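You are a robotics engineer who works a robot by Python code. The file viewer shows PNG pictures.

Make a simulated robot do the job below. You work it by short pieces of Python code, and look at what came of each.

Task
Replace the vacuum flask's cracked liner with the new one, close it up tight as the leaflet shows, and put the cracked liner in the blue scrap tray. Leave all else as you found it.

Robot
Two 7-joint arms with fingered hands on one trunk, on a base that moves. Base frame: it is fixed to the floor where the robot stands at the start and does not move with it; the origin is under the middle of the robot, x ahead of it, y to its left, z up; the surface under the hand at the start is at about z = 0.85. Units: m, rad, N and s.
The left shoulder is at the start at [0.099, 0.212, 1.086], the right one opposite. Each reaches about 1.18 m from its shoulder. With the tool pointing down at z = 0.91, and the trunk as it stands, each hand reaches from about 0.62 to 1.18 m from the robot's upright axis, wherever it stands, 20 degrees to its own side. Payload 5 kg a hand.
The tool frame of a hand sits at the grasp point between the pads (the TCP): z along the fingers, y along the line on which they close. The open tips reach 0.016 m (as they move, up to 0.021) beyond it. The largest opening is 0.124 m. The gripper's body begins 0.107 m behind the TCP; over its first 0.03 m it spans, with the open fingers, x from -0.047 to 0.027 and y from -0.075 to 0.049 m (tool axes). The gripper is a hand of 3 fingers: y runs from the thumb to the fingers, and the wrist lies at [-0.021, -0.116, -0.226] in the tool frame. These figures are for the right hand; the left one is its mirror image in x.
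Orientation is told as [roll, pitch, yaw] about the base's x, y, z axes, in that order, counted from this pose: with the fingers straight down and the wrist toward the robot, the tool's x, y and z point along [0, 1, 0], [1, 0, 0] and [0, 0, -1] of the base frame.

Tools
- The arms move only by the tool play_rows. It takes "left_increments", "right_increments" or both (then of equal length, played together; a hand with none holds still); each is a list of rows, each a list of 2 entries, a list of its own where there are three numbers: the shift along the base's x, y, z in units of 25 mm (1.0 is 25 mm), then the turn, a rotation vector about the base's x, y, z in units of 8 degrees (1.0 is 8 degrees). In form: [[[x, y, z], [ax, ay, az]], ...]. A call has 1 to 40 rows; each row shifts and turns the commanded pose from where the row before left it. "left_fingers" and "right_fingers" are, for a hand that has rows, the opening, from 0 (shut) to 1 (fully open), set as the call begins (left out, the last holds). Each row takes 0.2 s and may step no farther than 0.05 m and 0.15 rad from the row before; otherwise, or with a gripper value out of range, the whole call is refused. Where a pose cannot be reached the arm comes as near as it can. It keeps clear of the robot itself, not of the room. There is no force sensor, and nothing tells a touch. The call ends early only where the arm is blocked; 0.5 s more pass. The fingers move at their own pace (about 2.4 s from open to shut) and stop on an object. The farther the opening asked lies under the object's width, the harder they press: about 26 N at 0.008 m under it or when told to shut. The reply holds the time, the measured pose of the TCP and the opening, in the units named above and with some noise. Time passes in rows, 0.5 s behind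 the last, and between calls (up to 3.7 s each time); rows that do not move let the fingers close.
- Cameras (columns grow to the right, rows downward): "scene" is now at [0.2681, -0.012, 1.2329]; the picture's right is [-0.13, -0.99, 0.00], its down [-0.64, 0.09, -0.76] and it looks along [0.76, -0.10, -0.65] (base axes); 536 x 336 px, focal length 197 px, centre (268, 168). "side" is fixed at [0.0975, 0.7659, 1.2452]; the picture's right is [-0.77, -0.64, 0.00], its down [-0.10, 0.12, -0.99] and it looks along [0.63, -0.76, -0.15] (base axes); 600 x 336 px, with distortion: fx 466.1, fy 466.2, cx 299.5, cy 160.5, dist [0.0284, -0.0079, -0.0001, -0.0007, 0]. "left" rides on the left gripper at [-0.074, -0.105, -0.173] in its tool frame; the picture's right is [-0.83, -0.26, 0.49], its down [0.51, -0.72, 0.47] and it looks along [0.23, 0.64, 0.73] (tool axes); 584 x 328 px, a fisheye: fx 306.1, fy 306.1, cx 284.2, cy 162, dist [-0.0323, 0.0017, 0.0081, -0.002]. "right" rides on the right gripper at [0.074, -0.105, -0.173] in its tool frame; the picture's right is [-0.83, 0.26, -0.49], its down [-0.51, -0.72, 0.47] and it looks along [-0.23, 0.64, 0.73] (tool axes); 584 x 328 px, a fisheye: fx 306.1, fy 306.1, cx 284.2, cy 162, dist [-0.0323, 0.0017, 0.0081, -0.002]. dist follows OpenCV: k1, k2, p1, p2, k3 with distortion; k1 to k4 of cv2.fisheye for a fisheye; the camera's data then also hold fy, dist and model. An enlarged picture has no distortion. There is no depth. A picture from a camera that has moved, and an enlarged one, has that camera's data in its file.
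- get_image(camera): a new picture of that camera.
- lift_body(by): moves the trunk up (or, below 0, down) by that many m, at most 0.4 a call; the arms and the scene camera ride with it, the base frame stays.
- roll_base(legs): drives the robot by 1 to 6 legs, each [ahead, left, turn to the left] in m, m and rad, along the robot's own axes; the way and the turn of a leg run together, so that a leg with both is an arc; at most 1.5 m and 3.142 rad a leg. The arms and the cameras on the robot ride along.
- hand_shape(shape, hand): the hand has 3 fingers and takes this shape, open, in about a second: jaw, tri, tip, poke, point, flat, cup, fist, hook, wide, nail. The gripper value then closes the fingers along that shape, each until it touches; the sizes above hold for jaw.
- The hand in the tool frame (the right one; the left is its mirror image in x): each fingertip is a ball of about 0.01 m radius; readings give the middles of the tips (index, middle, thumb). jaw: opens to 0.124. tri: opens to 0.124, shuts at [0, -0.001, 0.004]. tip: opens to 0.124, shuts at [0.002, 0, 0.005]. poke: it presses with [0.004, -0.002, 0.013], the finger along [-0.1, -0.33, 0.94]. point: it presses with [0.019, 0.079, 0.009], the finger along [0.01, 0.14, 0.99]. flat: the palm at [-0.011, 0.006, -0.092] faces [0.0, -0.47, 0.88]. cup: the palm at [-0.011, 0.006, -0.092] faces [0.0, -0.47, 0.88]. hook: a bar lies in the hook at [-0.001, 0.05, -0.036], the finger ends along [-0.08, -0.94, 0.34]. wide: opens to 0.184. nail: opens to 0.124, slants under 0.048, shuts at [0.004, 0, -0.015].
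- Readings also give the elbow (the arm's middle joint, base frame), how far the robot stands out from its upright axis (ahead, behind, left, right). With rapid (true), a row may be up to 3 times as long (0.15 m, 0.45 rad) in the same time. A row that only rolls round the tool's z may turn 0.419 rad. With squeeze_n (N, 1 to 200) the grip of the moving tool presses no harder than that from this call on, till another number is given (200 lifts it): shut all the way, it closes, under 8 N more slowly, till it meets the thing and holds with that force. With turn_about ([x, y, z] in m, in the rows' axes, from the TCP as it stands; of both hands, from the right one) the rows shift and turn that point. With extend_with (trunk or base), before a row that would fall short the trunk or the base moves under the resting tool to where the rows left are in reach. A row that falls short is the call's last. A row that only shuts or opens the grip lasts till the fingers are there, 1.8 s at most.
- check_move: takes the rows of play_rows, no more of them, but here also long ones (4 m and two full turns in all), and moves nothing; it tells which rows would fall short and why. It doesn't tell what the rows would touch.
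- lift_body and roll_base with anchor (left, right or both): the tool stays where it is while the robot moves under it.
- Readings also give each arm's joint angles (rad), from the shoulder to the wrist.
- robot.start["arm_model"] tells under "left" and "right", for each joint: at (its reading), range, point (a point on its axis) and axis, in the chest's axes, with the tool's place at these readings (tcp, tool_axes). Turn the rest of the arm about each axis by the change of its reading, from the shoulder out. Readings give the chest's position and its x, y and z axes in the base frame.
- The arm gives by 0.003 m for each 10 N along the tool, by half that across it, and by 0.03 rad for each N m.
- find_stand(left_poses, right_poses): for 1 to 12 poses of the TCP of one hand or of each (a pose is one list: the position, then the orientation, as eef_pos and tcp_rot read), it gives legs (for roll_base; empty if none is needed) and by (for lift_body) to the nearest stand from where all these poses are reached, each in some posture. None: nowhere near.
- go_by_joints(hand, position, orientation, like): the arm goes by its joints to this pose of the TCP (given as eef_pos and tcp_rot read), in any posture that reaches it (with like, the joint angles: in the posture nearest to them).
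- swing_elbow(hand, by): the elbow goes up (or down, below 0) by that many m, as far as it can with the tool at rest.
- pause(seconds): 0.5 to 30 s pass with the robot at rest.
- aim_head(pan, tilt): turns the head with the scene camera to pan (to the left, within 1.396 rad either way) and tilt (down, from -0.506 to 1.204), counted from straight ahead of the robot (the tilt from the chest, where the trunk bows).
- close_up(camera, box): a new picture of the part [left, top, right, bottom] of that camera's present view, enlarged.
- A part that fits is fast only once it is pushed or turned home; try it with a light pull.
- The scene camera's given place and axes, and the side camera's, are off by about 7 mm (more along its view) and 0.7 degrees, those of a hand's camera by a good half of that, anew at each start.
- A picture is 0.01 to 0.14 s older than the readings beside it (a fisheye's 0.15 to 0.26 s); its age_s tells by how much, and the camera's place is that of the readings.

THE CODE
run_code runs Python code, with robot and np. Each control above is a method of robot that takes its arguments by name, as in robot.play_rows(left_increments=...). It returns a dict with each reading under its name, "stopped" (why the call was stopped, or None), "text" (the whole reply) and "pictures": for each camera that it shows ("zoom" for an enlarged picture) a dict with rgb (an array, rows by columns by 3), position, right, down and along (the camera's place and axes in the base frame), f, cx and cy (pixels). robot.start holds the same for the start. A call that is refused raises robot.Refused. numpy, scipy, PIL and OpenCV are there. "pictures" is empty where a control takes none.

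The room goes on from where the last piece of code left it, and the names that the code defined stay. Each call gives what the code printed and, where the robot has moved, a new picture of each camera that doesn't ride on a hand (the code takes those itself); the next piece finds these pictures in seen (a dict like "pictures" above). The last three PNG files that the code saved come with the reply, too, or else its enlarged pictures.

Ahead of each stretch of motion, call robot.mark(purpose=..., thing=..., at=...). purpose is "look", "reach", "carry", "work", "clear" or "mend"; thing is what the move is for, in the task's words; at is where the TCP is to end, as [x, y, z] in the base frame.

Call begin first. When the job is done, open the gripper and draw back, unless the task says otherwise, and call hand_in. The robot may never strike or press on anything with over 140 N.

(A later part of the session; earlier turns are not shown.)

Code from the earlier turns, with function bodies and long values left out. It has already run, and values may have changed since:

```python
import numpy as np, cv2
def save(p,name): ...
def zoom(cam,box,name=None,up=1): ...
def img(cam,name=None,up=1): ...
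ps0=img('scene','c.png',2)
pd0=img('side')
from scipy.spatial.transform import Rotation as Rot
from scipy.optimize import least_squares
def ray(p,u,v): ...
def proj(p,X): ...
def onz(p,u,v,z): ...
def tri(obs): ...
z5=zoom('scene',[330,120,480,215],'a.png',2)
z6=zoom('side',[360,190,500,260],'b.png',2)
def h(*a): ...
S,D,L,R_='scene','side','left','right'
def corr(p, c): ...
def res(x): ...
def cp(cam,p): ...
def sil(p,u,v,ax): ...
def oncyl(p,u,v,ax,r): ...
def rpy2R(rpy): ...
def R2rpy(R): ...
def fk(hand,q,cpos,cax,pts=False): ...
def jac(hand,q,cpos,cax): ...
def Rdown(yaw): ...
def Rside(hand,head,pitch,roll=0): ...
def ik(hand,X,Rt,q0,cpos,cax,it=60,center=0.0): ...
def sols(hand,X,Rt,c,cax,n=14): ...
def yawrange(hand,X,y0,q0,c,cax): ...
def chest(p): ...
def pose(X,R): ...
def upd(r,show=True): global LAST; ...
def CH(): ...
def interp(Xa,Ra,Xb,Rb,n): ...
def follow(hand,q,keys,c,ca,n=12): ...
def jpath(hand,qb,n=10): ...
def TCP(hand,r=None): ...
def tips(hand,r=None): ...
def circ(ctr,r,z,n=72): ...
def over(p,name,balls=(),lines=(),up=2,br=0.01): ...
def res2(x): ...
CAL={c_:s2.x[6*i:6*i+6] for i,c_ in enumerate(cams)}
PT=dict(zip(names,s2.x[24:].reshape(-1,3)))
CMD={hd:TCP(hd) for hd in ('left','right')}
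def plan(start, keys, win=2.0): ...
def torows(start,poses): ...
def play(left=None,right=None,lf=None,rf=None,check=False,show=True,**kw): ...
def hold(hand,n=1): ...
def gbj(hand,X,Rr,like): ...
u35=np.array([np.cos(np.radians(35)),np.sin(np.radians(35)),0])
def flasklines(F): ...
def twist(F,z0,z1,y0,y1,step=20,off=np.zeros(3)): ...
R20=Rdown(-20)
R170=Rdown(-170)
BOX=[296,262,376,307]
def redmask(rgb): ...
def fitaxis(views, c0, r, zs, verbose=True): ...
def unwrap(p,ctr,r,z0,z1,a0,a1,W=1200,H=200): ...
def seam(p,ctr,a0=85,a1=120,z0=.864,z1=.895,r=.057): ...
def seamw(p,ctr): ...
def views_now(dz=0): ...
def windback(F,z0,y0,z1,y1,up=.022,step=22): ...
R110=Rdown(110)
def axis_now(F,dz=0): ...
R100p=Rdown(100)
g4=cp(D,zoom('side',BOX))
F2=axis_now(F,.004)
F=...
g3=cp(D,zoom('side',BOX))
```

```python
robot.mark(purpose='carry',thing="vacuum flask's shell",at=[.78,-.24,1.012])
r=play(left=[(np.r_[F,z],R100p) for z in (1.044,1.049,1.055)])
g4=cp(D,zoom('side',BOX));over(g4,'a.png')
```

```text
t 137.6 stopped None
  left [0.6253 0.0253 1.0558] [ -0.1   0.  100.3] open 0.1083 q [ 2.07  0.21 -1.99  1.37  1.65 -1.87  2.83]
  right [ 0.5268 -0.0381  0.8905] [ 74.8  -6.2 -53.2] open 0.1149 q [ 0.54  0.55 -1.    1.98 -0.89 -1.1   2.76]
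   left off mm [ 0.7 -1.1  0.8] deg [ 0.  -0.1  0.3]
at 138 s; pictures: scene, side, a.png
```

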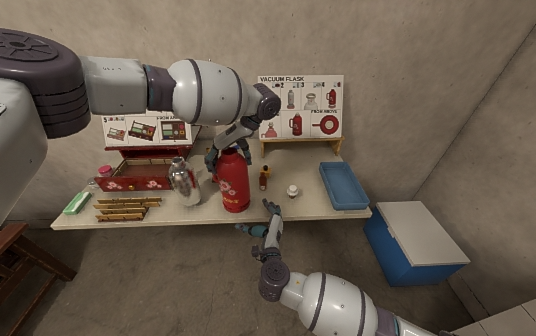

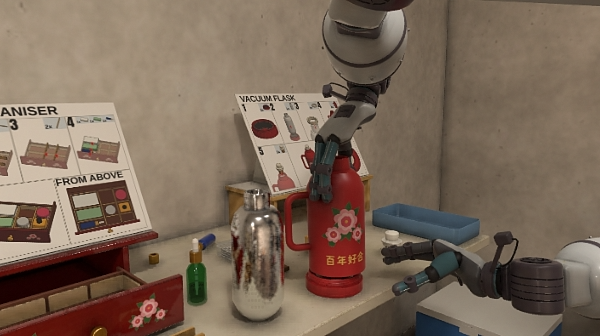

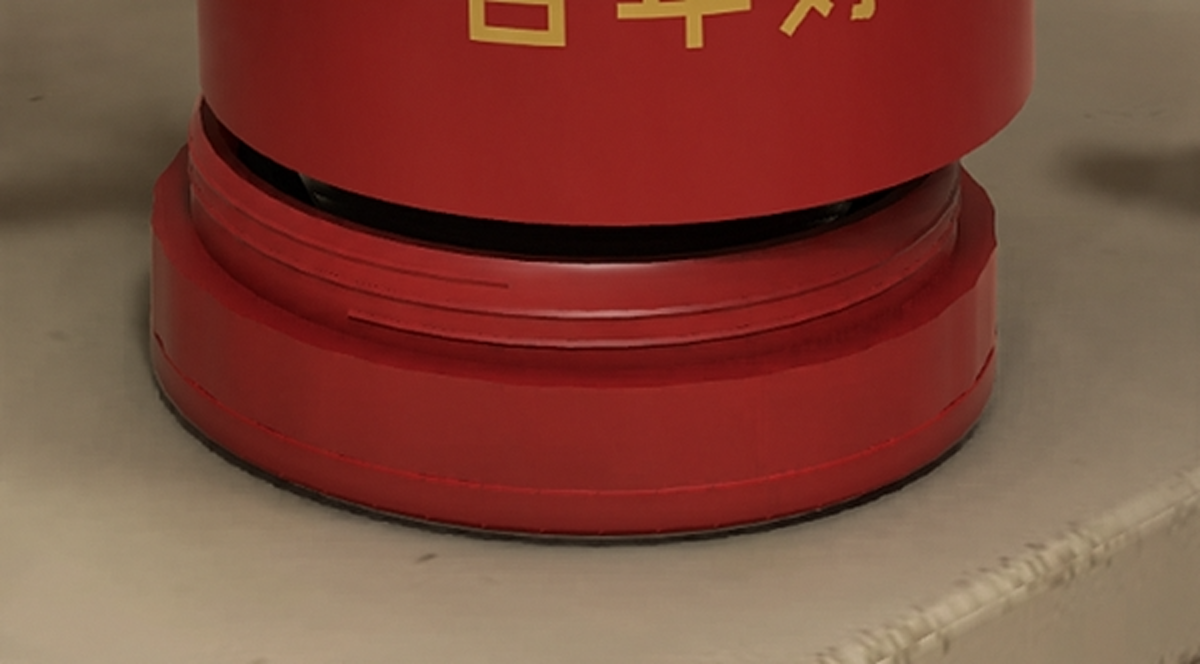

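```python
def shell_axis(F,zb,cams_=('side','right','scene'),show=True):
    # zb: height of the shell's lower rim
    ps={}
    for cam in cams_:
        if cam=='right': ps[cam]=cp(R_,img('right'))
        else:
            p0=ps0 if cam=='scene' else pd0
            if cam=='scene': p0=cp(S,img('scene'))
            uv=proj(p0,[np.r_[F,zb-.03],np.r_[F,zb+.2]]); m=uv.mean(0); hh=abs(uv[0,1]-uv[1,1])/2+(12 if cam=='scene' else 8)
            ps[cam]=cp(cam,zoom(cam,[m[0]-hh*1.2,max(0,m[1]-hh),m[0]+hh*1.2,min(336,m[1]+hh)]))
    lo=fitaxis([(p,(1,-1),zb+np.linspace(.006,.02,6)) for p in ps.values()],F,.056,None,show)
    hi=fitaxis([(p,(1,-1),zb+np.linspace(.125,.14,6)) for p in ps.values()],F,.056,None,show)
    sl=(hi-lo)/.1195
    if show: print('bottom',lo-sl*.013,'at grip',hi+sl*.028,'tilt deg',np.degrees(sl))
    return lo-sl*.013,sl,ps
b,sl,ps=shell_axis(F+[-.003,-.002],.896)
for k,nm in zip(ps,'abc'): over(ps[k],nm+'.png',lines=[circ(b,.056,.896),circ(b+sl*.165,.056,1.061),circ(F,.058,.872)])
```

```text
axis [0.6213 0.0201] edge residuals mm [np.float64(0.1), np.float64(-0.1), np.float64(1.7), np.float64(-0.8), np.float64(-2.3), np.float64(0.4)]
axis [0.623  0.0239] edge residuals mm [np.float64(-0.3), np.float64(-0.9), np.float64(2.3), np.float64(-0.6), np.float64(-1.9), np.float64(1.2)]
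bottom [0.6211 0.0197] at grip [0.6235 0.0248] tilt deg [0.8417 1.8184]
at 140 s; pictures: a.png, b.png, c.png
```

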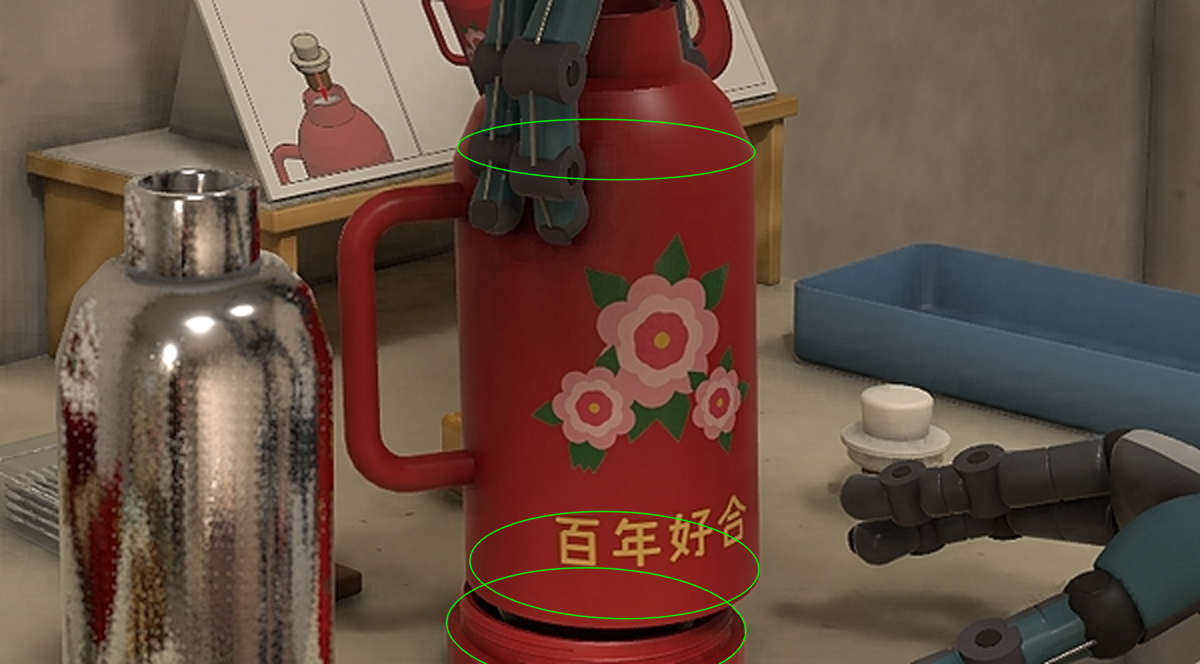

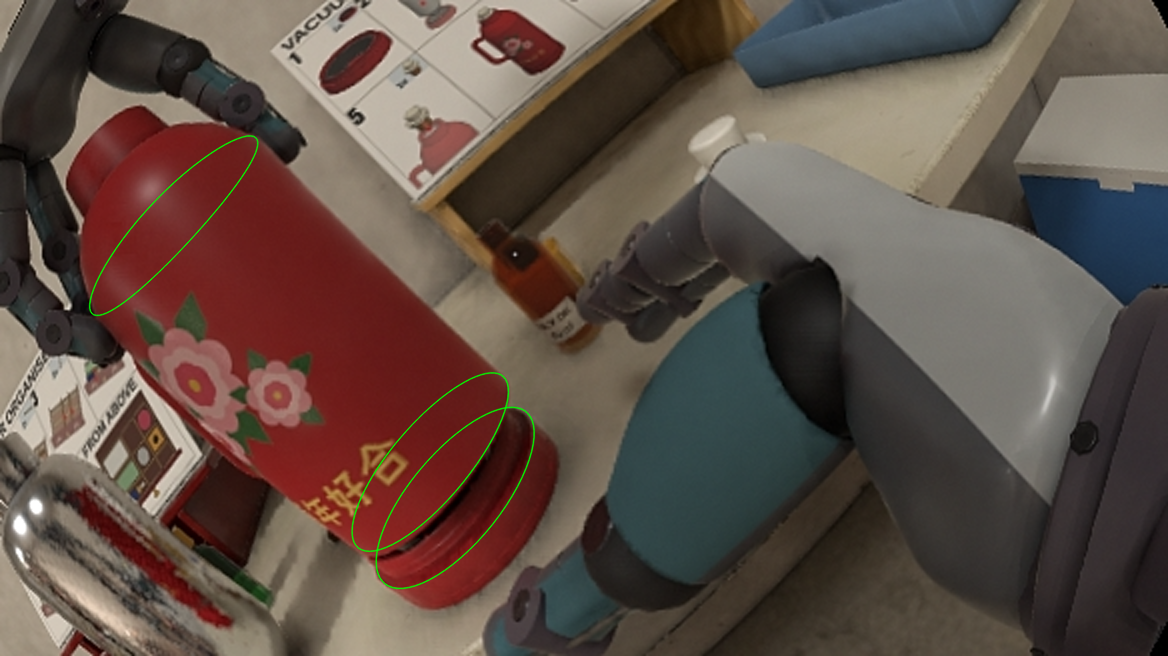

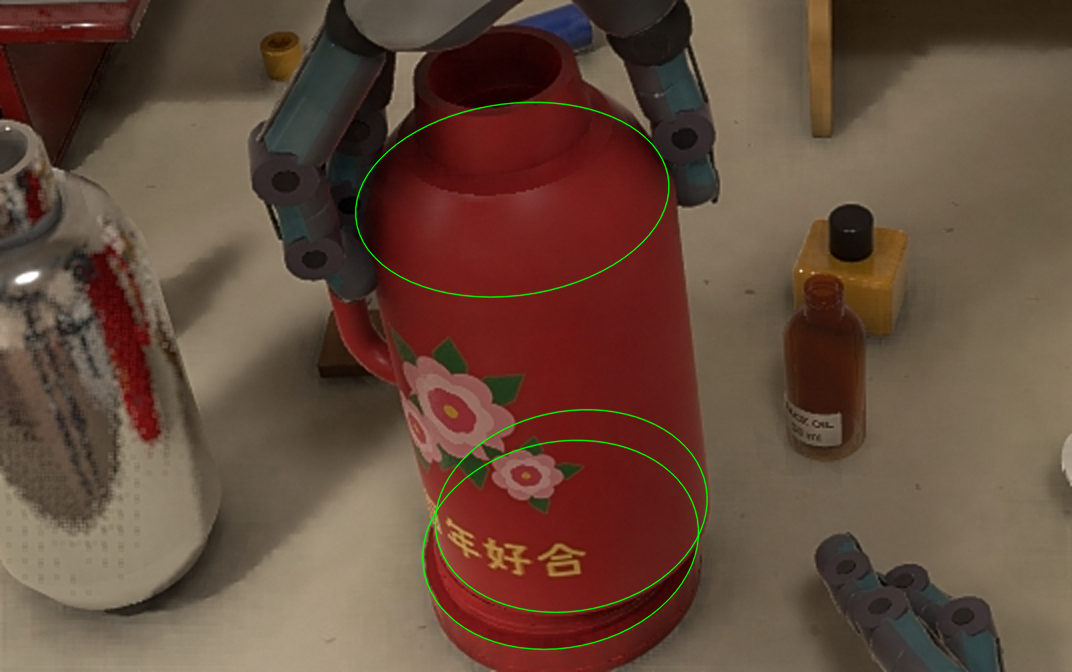

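```python
Rc=R100p.T@Rot.from_rotvec(np.radians([1.8,-.9,0])).as_matrix()@R100p
def Rsh(y): return Rdown(y)@Rc
SH=np.array([.78,-.24])
F=np.array([.6248,.0262])
pUp=plan(CMD['left'],[(np.r_[F,1.07],Rsh(100),.012,.03),(np.r_[F,1.245],Rsh(10),.02),(np.r_[F,1.275],Rsh(0),.025)])
pDn=plan((np.r_[F,1.275],Rsh(0)),[(np.r_[.73,-.15,1.275],Rsh(-15),.035),(np.r_[SH,1.17],Rsh(-20),.035),(np.r_[SH,1.03],Rsh(-20),.025),(np.r_[SH,1.0095],Rsh(-20),.008)])
r=play(left=pUp+pDn,check=True)
if 'every row is in reach' in r['text']:
    r=play(left=pUp)
    over(cp(D,zoom('side',[285,150,385,206])),'a.png')
    over(cp(S,zoom('scene',[185,135,295,225])),'b.png')
    over(cp(R_,img('right')),'c.png')
```

```text
38 rows: every row is in reach
left fingertips at the last pose, as now bent (base frame): [[0.835, -0.273, 1.005], [0.841, -0.249, 1.005], [0.719, -0.218, 1.005]]
t 145.7 stopped None
  left [0.6263 0.0292 1.2748] [-1.  -1.7  0.1] open 0.1084 q [ 2.4   0.6  -1.9   1.83  1.35 -1.2   1.3 ]
  right [ 0.5268 -0.0383  0.8906] [ 74.8  -6.2 -53.2] open 0.1149 q [ 0.54  0.55 -1.    1.98 -0.89 -1.1   2.75]
   left off mm [ 1.5  3.  -0.2] deg [ 0.2 -0.   0. ]
at 147 s; pictures: scene, side, a.png, b.png, c.png
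```

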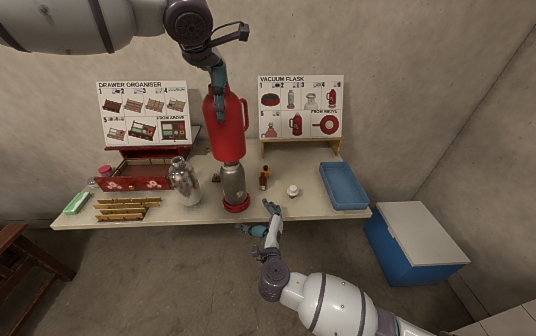

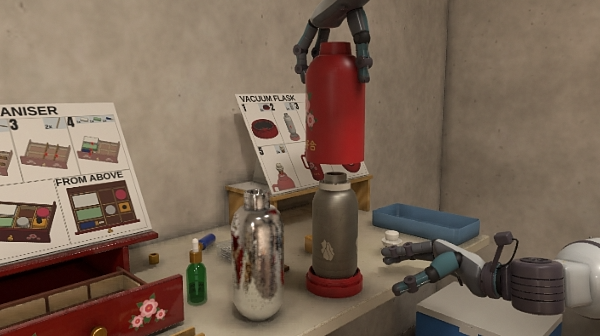

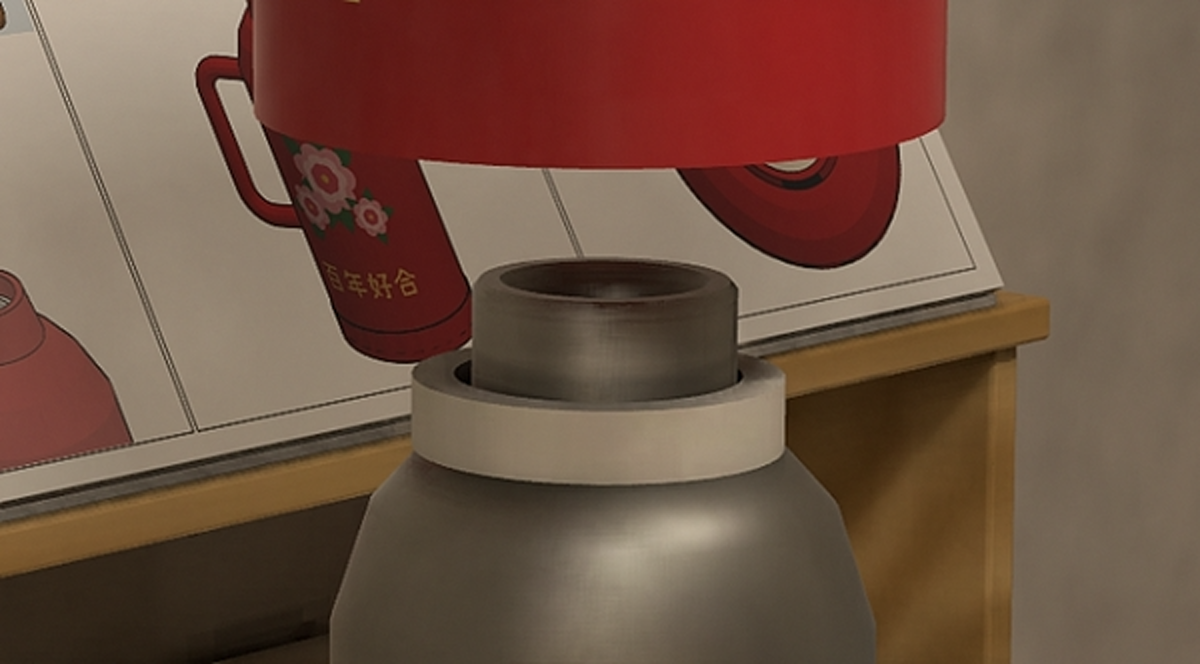

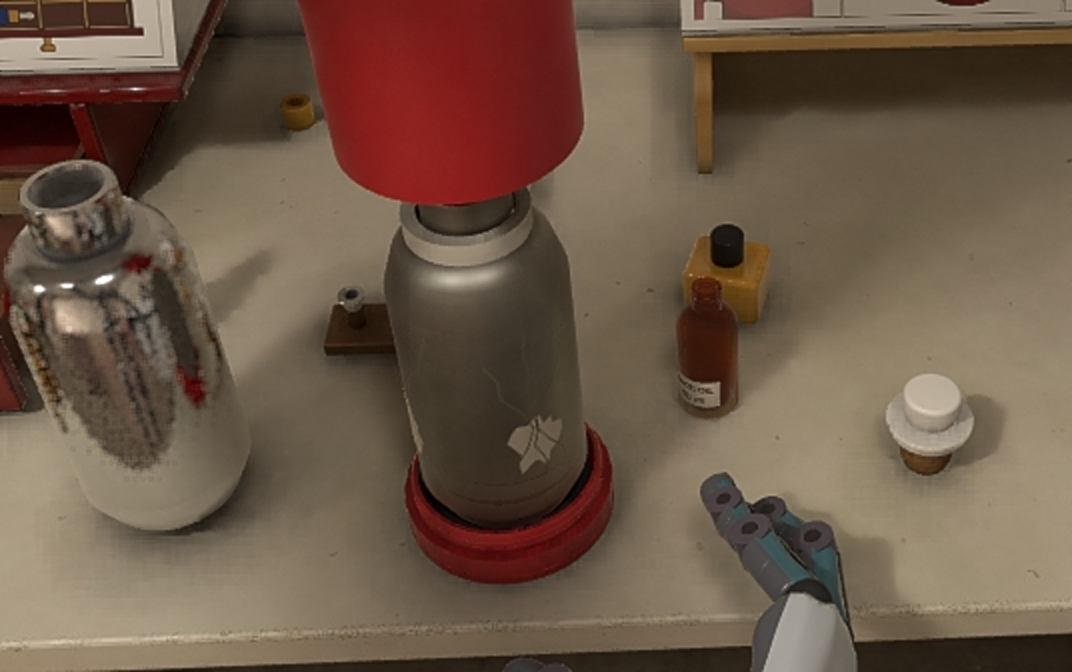

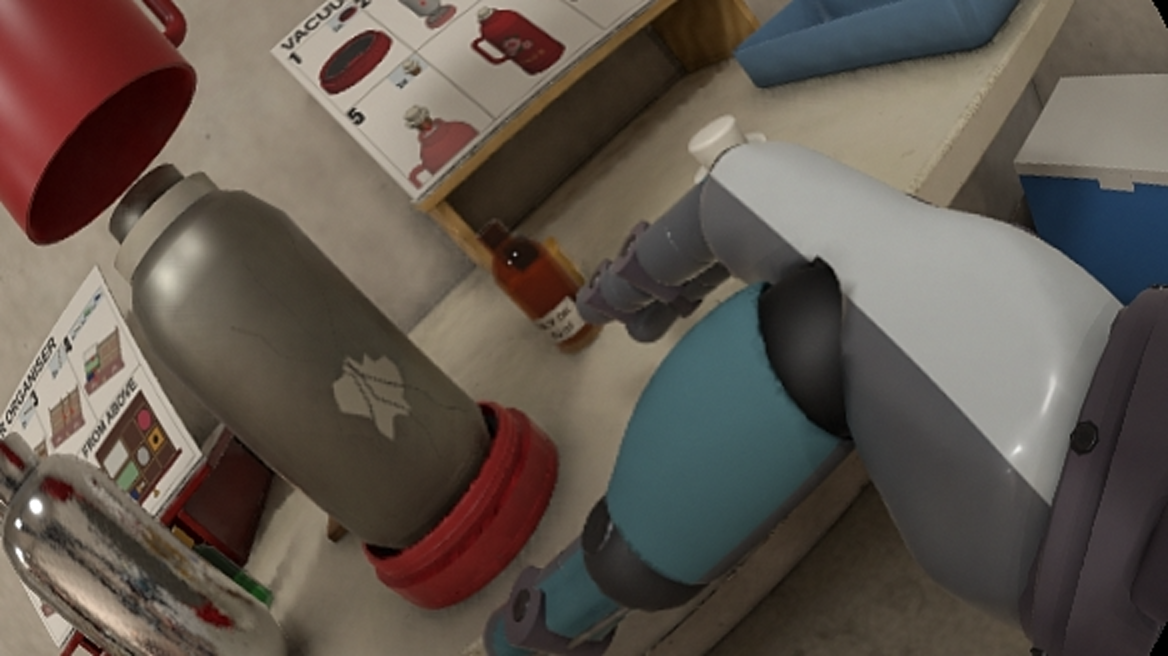

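```python
zq=zoom('scene',[185,135,295,225])
obs=[(297,101,PT['gold']),(706,285,PT['oil']),(727,233,PT['black']),(69,186,PT['liner']),(350,294,PT['wring']),(326,348,PT['rack2'])]
def rs(x): return np.r_[np.concatenate([(proj(corr(zq,CAL[S]+x),X)[0]-h(u,v))/.6 for u,v,X in obs]),x/np.array([.002,.002,.002,.003,.003,.003])]
ss=least_squares(rs,np.zeros(6));print(ss.x,rs(np.zeros(6))[:12].round(1),rs(ss.x)[:12].round(1))
CAL[S]=CAL[S]+ss.x
zr=cp(D,zoom('side',[285,150,385,206]))
for nm,u,v in [('neck top L',472,283),('R',737,287),('ring top L',412,376),('R',786,380),('ring bot L',412,447),('R',786,451),('body L',329,640),('R',876,640),('shell rim L',254,108),('R',946,113)]: print(nm,sil(zr,*h(u,v),F))
b,sl,ps=shell_axis(F,1.112,('side','scene'))
over(ps['side'],'a.png',lines=[circ(b,.056,1.112),circ(b+sl*.165,.056,1.277)])
over(cp(S,zoom('scene',[185,135,295,225])),'b.png',lines=[circ(F,.058,.872),circ(F,.031,1.068),circ(b,.056,1.112)])
```

```text
[-0.0008  0.0001 -0.0013  0.0002 -0.0008  0.0003] [-1.6 -1.  -1.3 -1.  -2.4  0.3 -4.  -0.3 -1.9  0.6 -4.  -0.6] [ 0.7 -0.4  0.8 -0.8 -0.4  0.5 -0.4  0.2  0.6  0.9 -1.4 -0.4]
neck top L (-0.0218, 1.083)
R (0.022, 1.0829)
ring top L (-0.0317, 1.0672)
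R (0.0303, 1.0674)
ring bot L (-0.0316, 1.0551)
R (0.0305, 1.0554)
body L (-0.0454, 1.0221)
R (0.0459, 1.0238)
shell rim L (-0.0581, 1.1125)
R (0.0556, 1.1129)
axis [0.6272 0.0269] edge residuals mm [np.float64(1.8), np.float64(1.7), np.float64(0.1), np.float64(0.4)]
axis [0.6244 0.0279] edge residuals mm [np.float64(-0.8), np.float64(-0.7), np.float64(0.1)]
bottom [0.6275 0.0268] at grip [0.6238 0.0281] tilt deg [-1.3346  0.4669]
at 150 s; pictures: a.png, b.png
```

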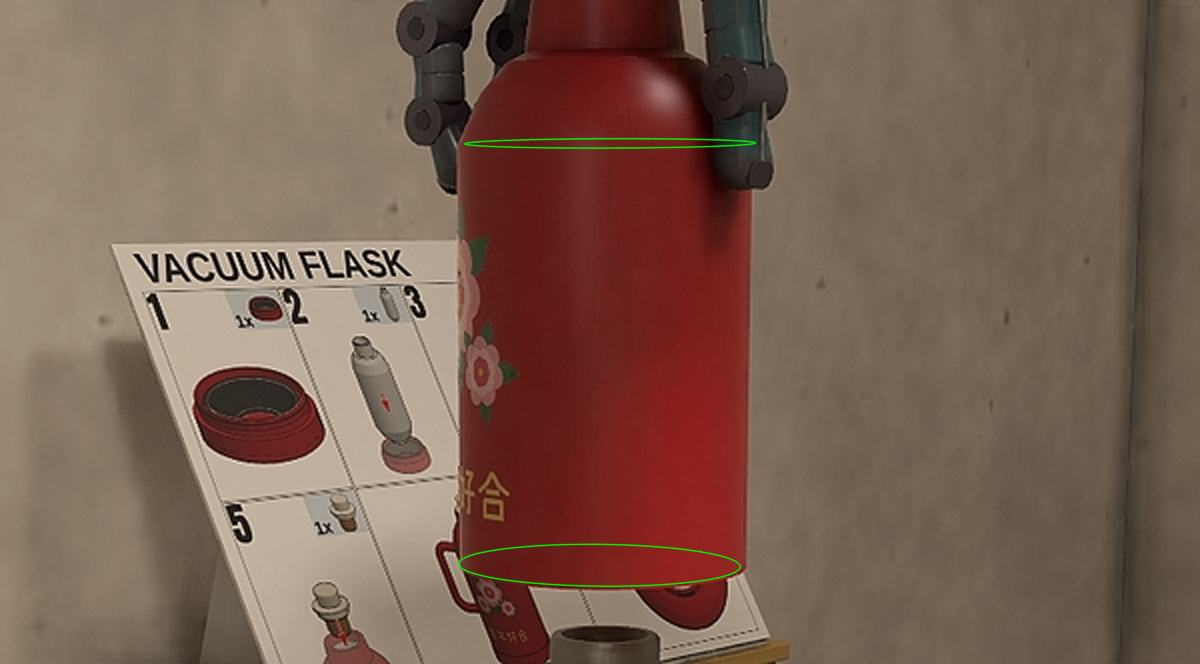

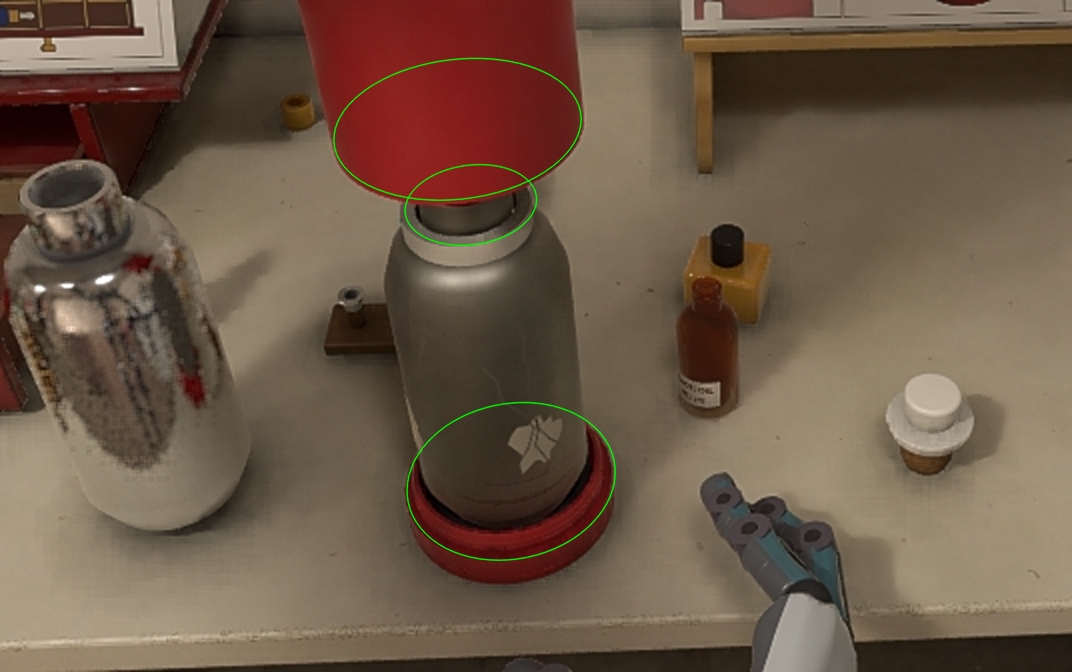

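```python
robot.mark(purpose='carry',thing="vacuum flask's shell",at=[SH[0],SH[1],1.011])
pDn=plan(CMD['left'],[(np.r_[.73,-.15,1.275],Rsh(-15),.035),(np.r_[SH,1.17],Rsh(-20),.035),(np.r_[SH,1.03],Rsh(-20),.025),(np.r_[SH,1.0112],Rsh(-20),.007)])
r=play(left=pDn)
over(cp(R_,img('right')),'a.png',lines=[circ(SH,.057,.85)])
over(cp(S,zoom('scene',[240,130,340,215])),'b.png',lines=[circ(SH,.057,.85)])
```

```text
t 154.5 stopped None
  left [ 0.7802 -0.2403  1.0133] [ -1.1  -1.7 -19.8] open 0.1077 q [ 1.92 -0.01 -1.93  1.    1.3  -0.78  0.91]
  right [ 0.5276 -0.0385  0.8904] [ 74.8  -6.2 -53.2] open 0.1149 q [ 0.53  0.55 -1.    1.98 -0.89 -1.1   2.76]
   left off mm [ 0.2 -0.3  2.1] deg [ 0.  -0.1  0.2]
at 155 s; pictures: scene, side, a.png, b.png
```

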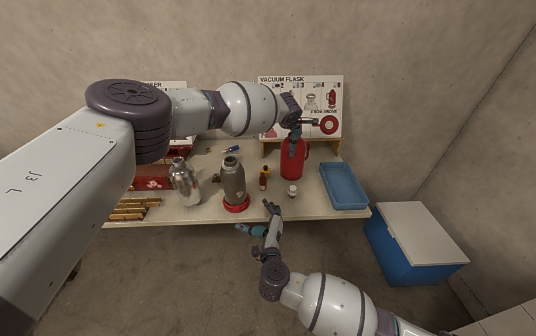

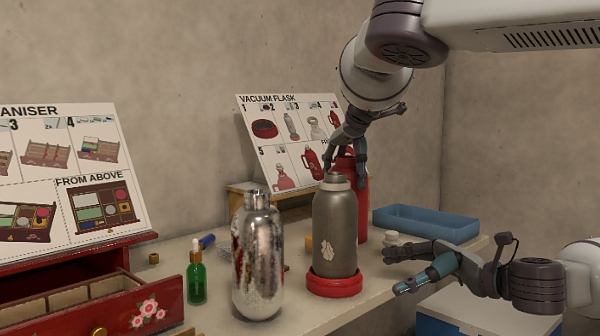

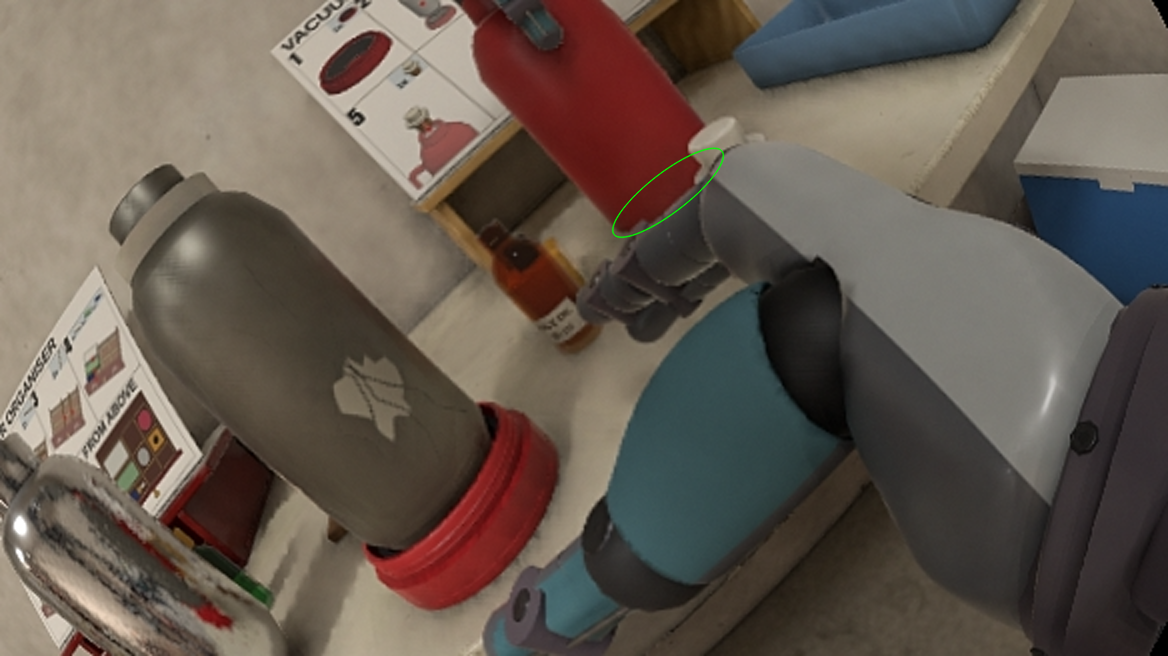

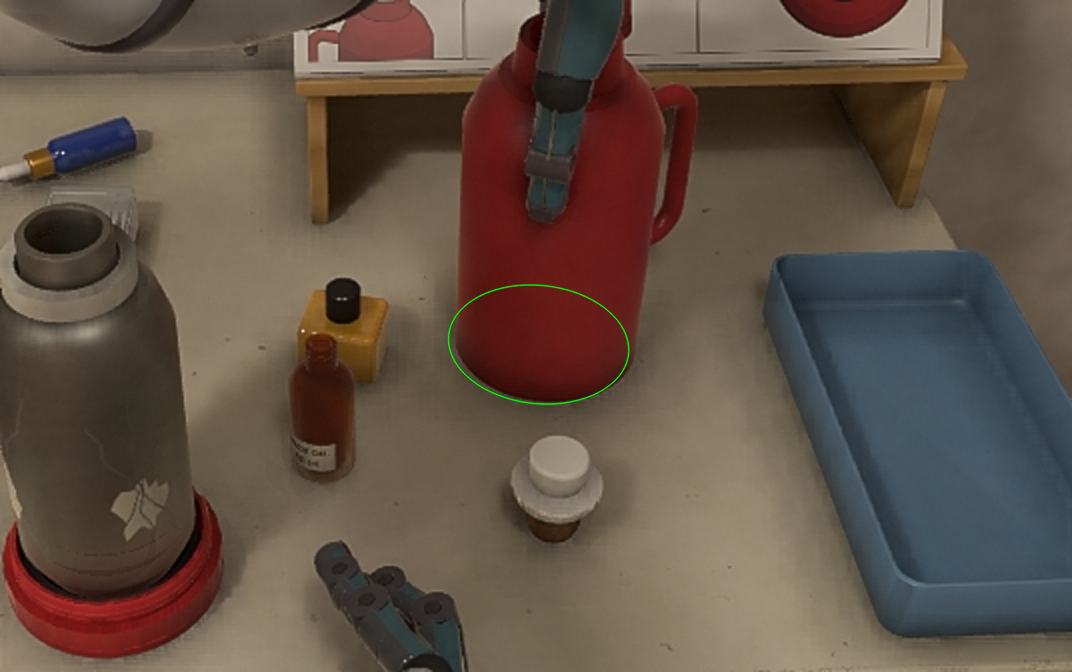

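```python
a=cp(S,z5);a=corr(z5,CAL[S]-ss.x);b=cp(D,z6)
TC=np.array([tri([(a,*h(*P)),(b,*h(*Q))])[0] for P,Q in [((222,128),(112,210)),((495,124),(325,147)),((925,535),(1025,287)),((535,552),(830,373))]]);print(TC)
T0=TC.mean(0); dd=(TC[0]+TC[1]-TC[2]-TC[3]); tyaw=np.degrees(np.arctan2(dd[1],dd[0]));print(T0,tyaw,np.linalg.norm(dd)/2)
over(cp(S,zoom('scene',[300,145,400,220])),'a.png',lines=[np.r_[TC,TC[:1]]])
Rs=Rside('right',35,0); XG=np.r_[F,.968]+[0,.001,0]-.003*u35
pRin=plan(CMD['right'],[(XG-.11*u35,Rs,.03,.08),(XG,Rs,.025)])
Rt=Rdown(-90+tyaw)
def traypath(start): return plan(start,[(XG+[0,0,.05],Rs,.018),(np.array([.58,-.06,1.07]),Rside('right',25,8),.035),(np.array([.56,-.27,1.08]),Rside('right',5,50),.04,.12),(np.r_[T0[:2]+[-.01,0],1.02],Rside('right',tyaw,85),.04,.12),(np.r_[T0[:2],.96],Rt,.025)])
pT=traypath((XG,Rs))
r=play(right=pRin+pT+[(np.r_[T0[:2],.9],Rt)],check=True)
```

```text
[[ 0.7894 -0.3941  0.8954]
 [ 0.7804 -0.5274  0.8932]
 [ 0.5198 -0.5019  0.8943]
 [ 0.5291 -0.3674  0.8956]]
[ 0.6547 -0.4477  0.8946] -5.714938244780469 0.26177032148099555
34 rows: every row is in reach
right fingertips at the last pose, as now bent (base frame): [[0.656, -0.514, 0.894], [0.633, -0.516, 0.895], [0.662, -0.375, 0.898]]
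at 158 s; pictures: scene, side, a.png
```

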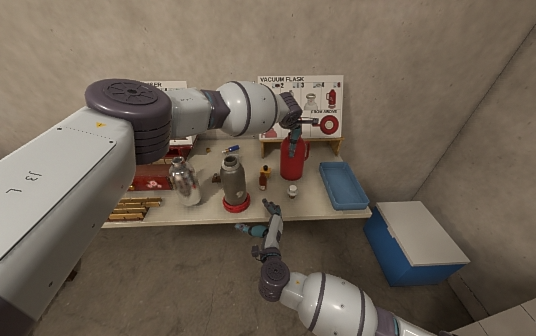

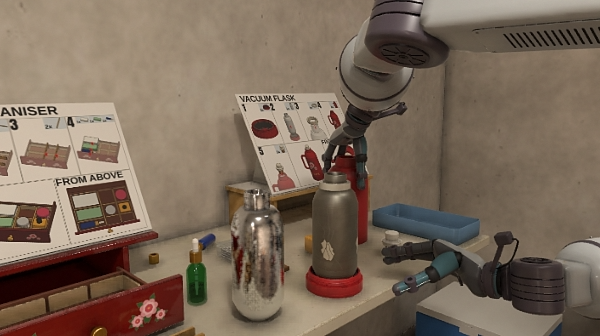

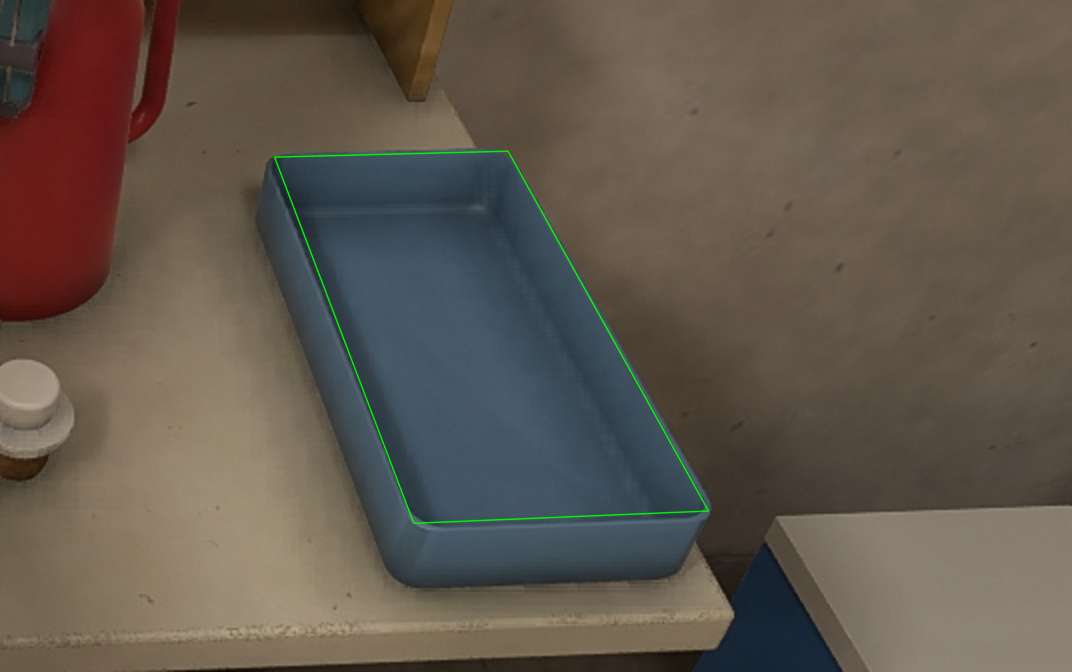

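```python
robot.mark(purpose='clear',thing="vacuum flask's shell",at=[SH[0],SH[1],1.12])
r=play(left=hold('left',1),lf=1.0,show=False)
RG=np.array([.625,.028]); offr=np.array([0,-.0005,0])
p1=plan(CMD['left'],[(np.r_[SH+[0,-.002],1.04],R20,.02),(np.r_[SH,1.11],R20,.035)],win=1)
r=play(left=p1,show=False)
robot.mark(purpose='reach',thing='ring and cracked liner',at=[RG[0],RG[1],1.0665])
pL=plan(CMD['left'],[(np.r_[.74,-.17,1.14],R20,.035),(np.r_[RG,1.135],R20,.035),(np.r_[RG,1.0665]-R20@offr,R20,.016)])
r=play(left=pL,right=pRin,lf=.68,rf=1.0)
print(r['left_fingertips'],tips('left'),tips('right'))
over(cp(D,zoom('side',[285,150,385,206])),'a.png')
over(cp(S,zoom('scene',[195,135,325,235])),'b.png',lines=[circ(SH,.057,.85)])
over(cp(R_,img('right')),'c.png',lines=[circ(F,.0455,.968)])
```

```text
t 164.5 stopped None
  left [0.6246 0.0286 1.0665] [ -0.2   0.2 -19.8] open 0.0855 q [ 2.14  0.65 -2.    1.86  1.11 -0.88  1.1 ]
  right [0.6238 0.024  0.9676] [ 90.1   0.1 -54.9] open 0.1149 q [ 0.51  0.21 -0.71  1.8  -1.04 -0.82  2.81]
   left off mm [-0.9  0.8  0. ] deg [-0.1  0.3  0.2]
   right off mm [ 1.5 -1.5 -0.4] deg [ 0.1 -0.1  0.1]
[[-0.0114, 0.0507, 0.0042], [0.0119, 0.0523, 0.0052], [-0.0005, -0.0528, 0.0037]] [[0.6684 0.0007 1.0621]
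 [0.6778 0.0221 1.0611]
 [0.5747 0.046  1.063 ]] [[ 0.6661 -0.0268  0.9756]
 [ 0.6689 -0.0311  0.9523]
 [ 0.5843  0.0838  0.968 ]]
at 166 s; pictures: scene, side, a.png, b.png, c.png
```

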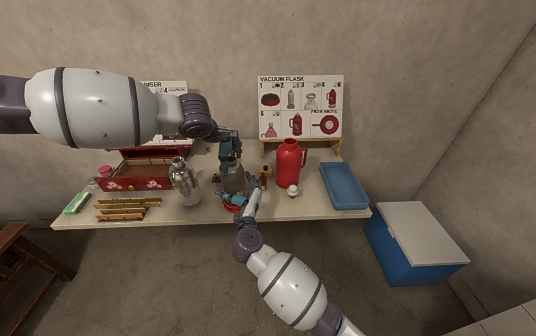

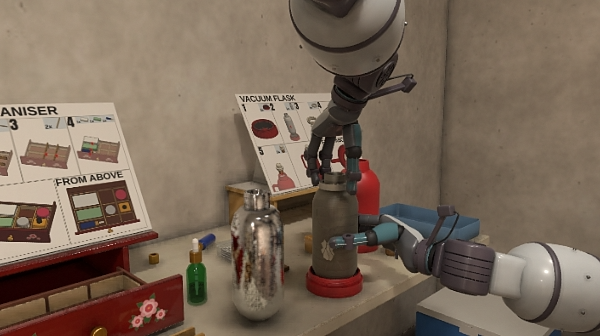

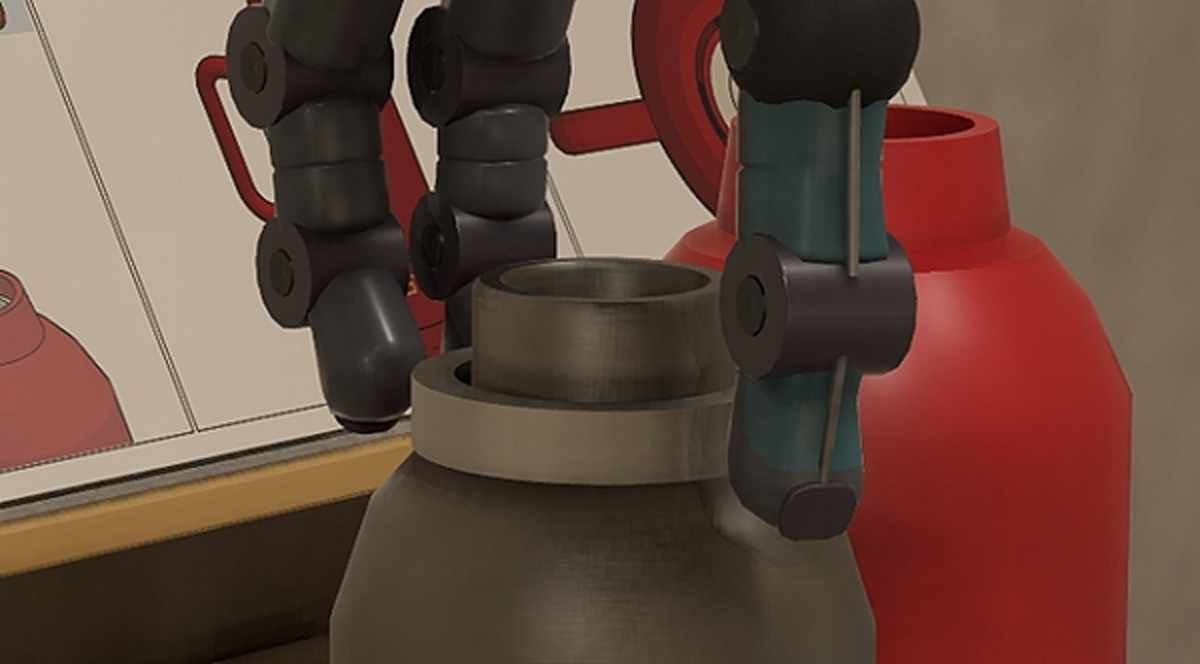

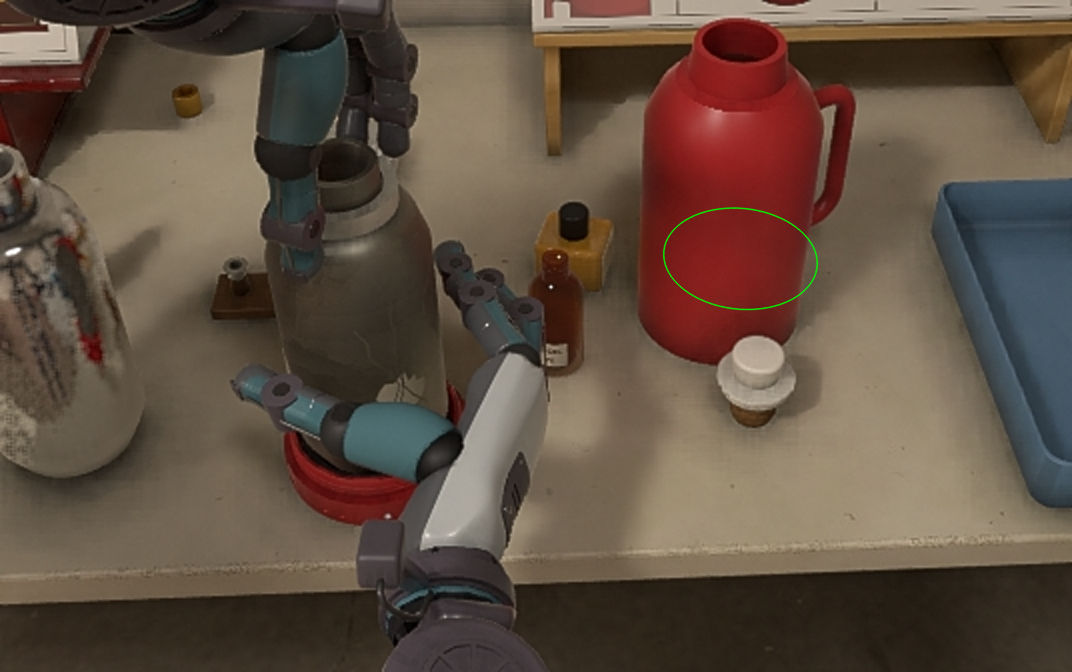

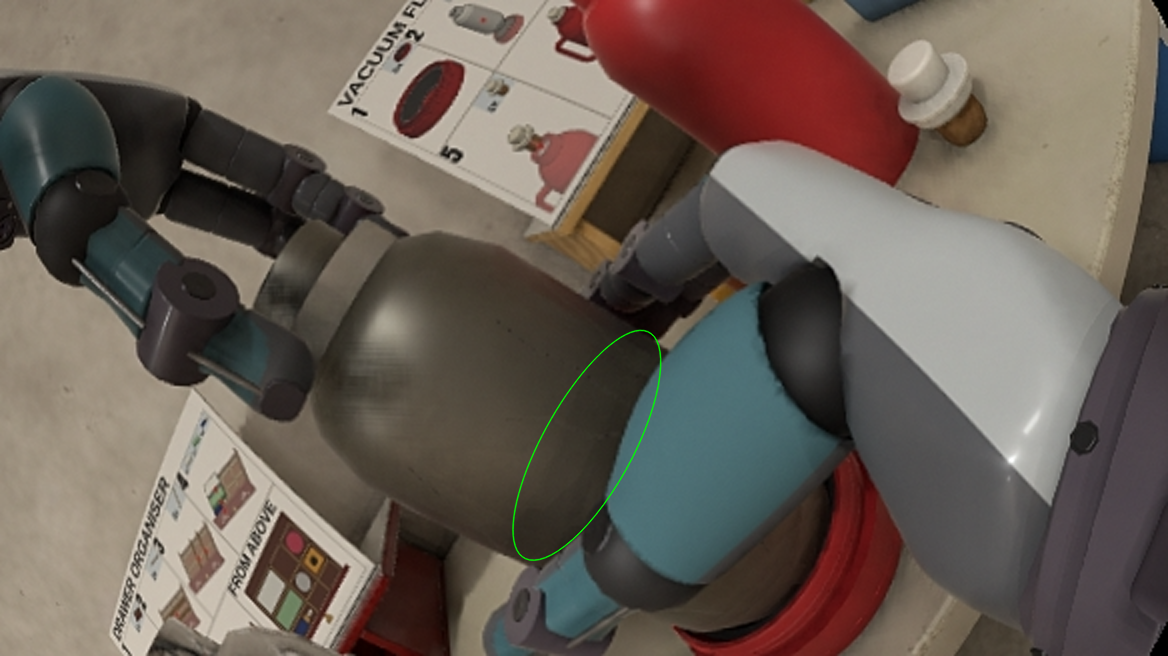

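```python
q1=cp(S,zoom('scene',[240,130,340,215]))
b,sl,ps=shell_axis(np.array([.727,-.215]),.852,('scene','right'))
over(q1,'a.png',lines=[circ(b,.057,.85),circ(b+sl*.22,.028,1.073),circ(PT['oil'],.007,PT['oil'][2]),circ(PT['black'],.009,PT['black'][2]),circ([.629,-.215],.0165,.9065)])
q2=cp(D,zoom('side',[330,150,420,260]));over(q2,'b.png',lines=[circ(b,.057,.85),circ(b+sl*.22,.028,1.073)])
over(cp(L,img('left')),'c.png')
print(robot.get_image(camera='scene')['text'])
```

```text
axis [ 0.7311 -0.2125] edge residuals mm [np.float64(-0.0), np.float64(-0.1), np.float64(-0.0)]
axis [ 0.7271 -0.2115] edge residuals mm [np.float64(0.1), np.float64(-0.0)]
bottom [ 0.7316 -0.2126] at grip [ 0.7262 -0.2113] tilt deg [-1.9116  0.4518]
taken
at 170 s; pictures: a.png, b.png, c.png
```

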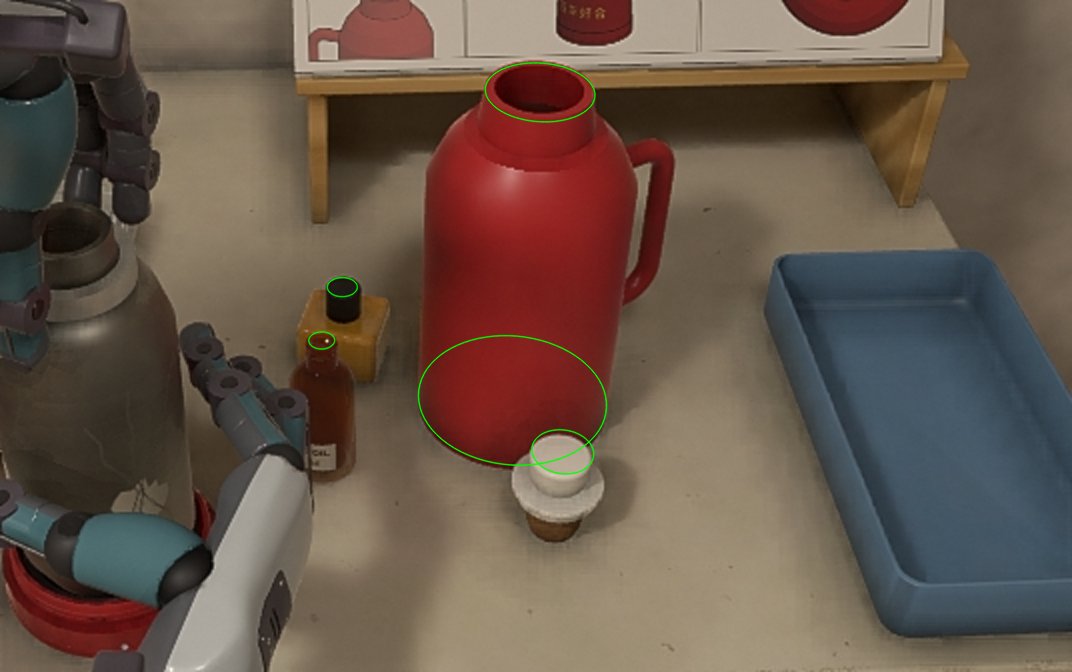

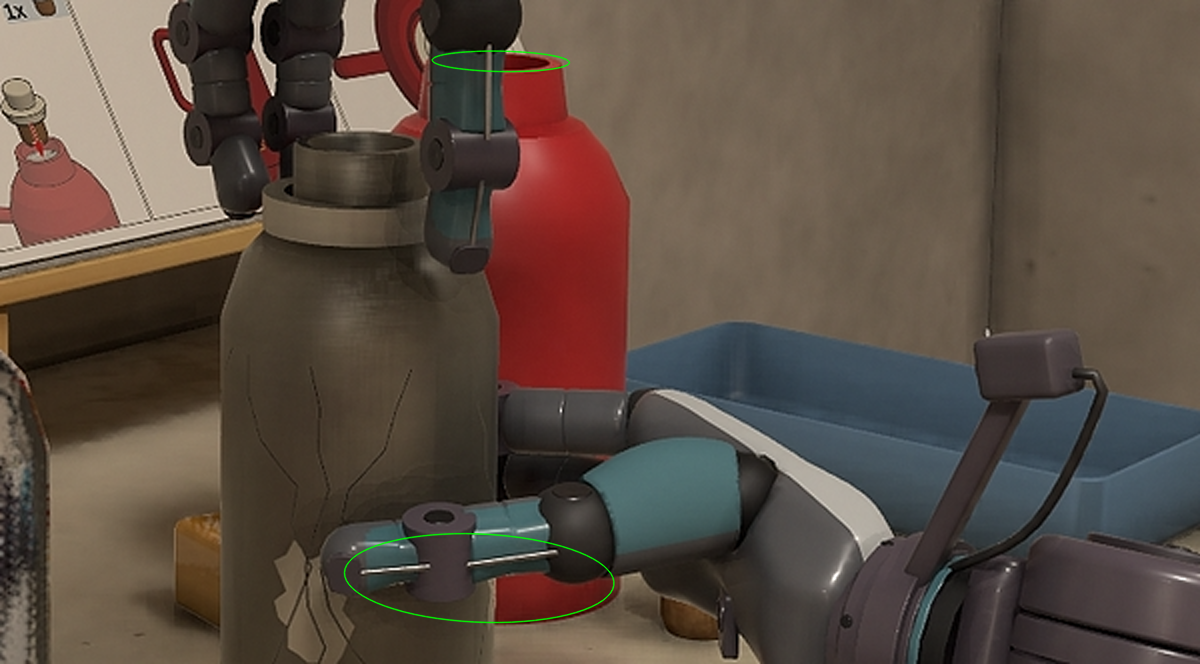

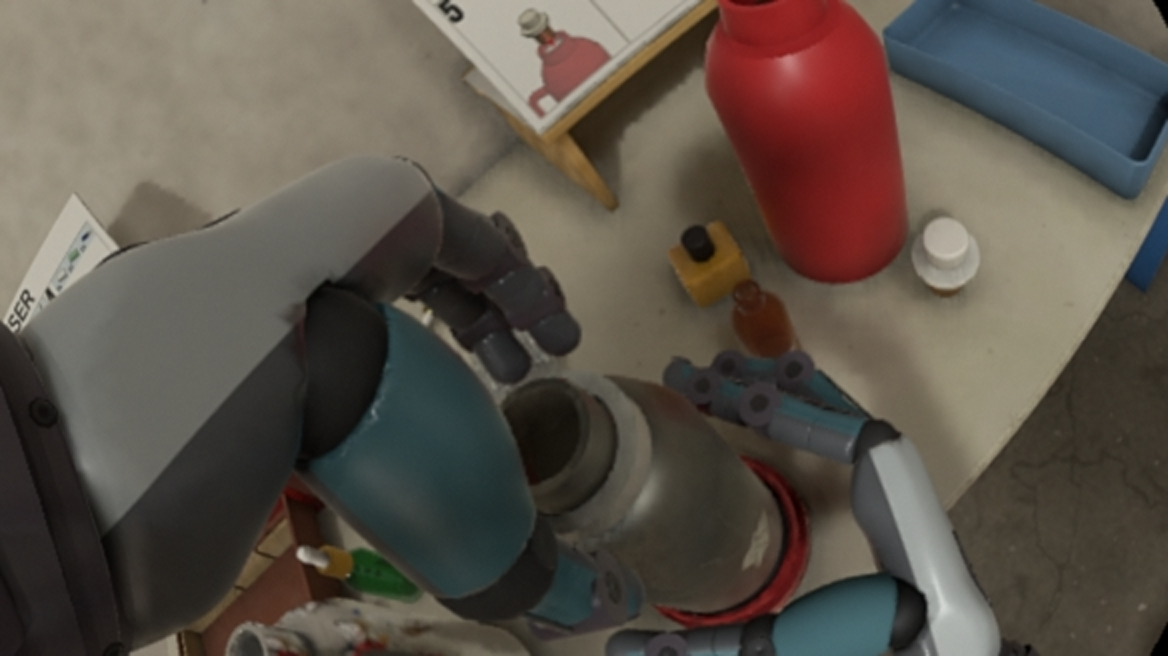

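```python
qa=cp(S,zoom('scene',[195,135,325,235],'a.png',2))
print(onz(qa,*h(740,42),1.073),onz(q1,*h(540,90),1.073))
```

```text
[ 0.7269 -0.2107  1.073 ] [ 0.7257 -0.2112  1.073 ]
at 172 s; pictures: a.png
```

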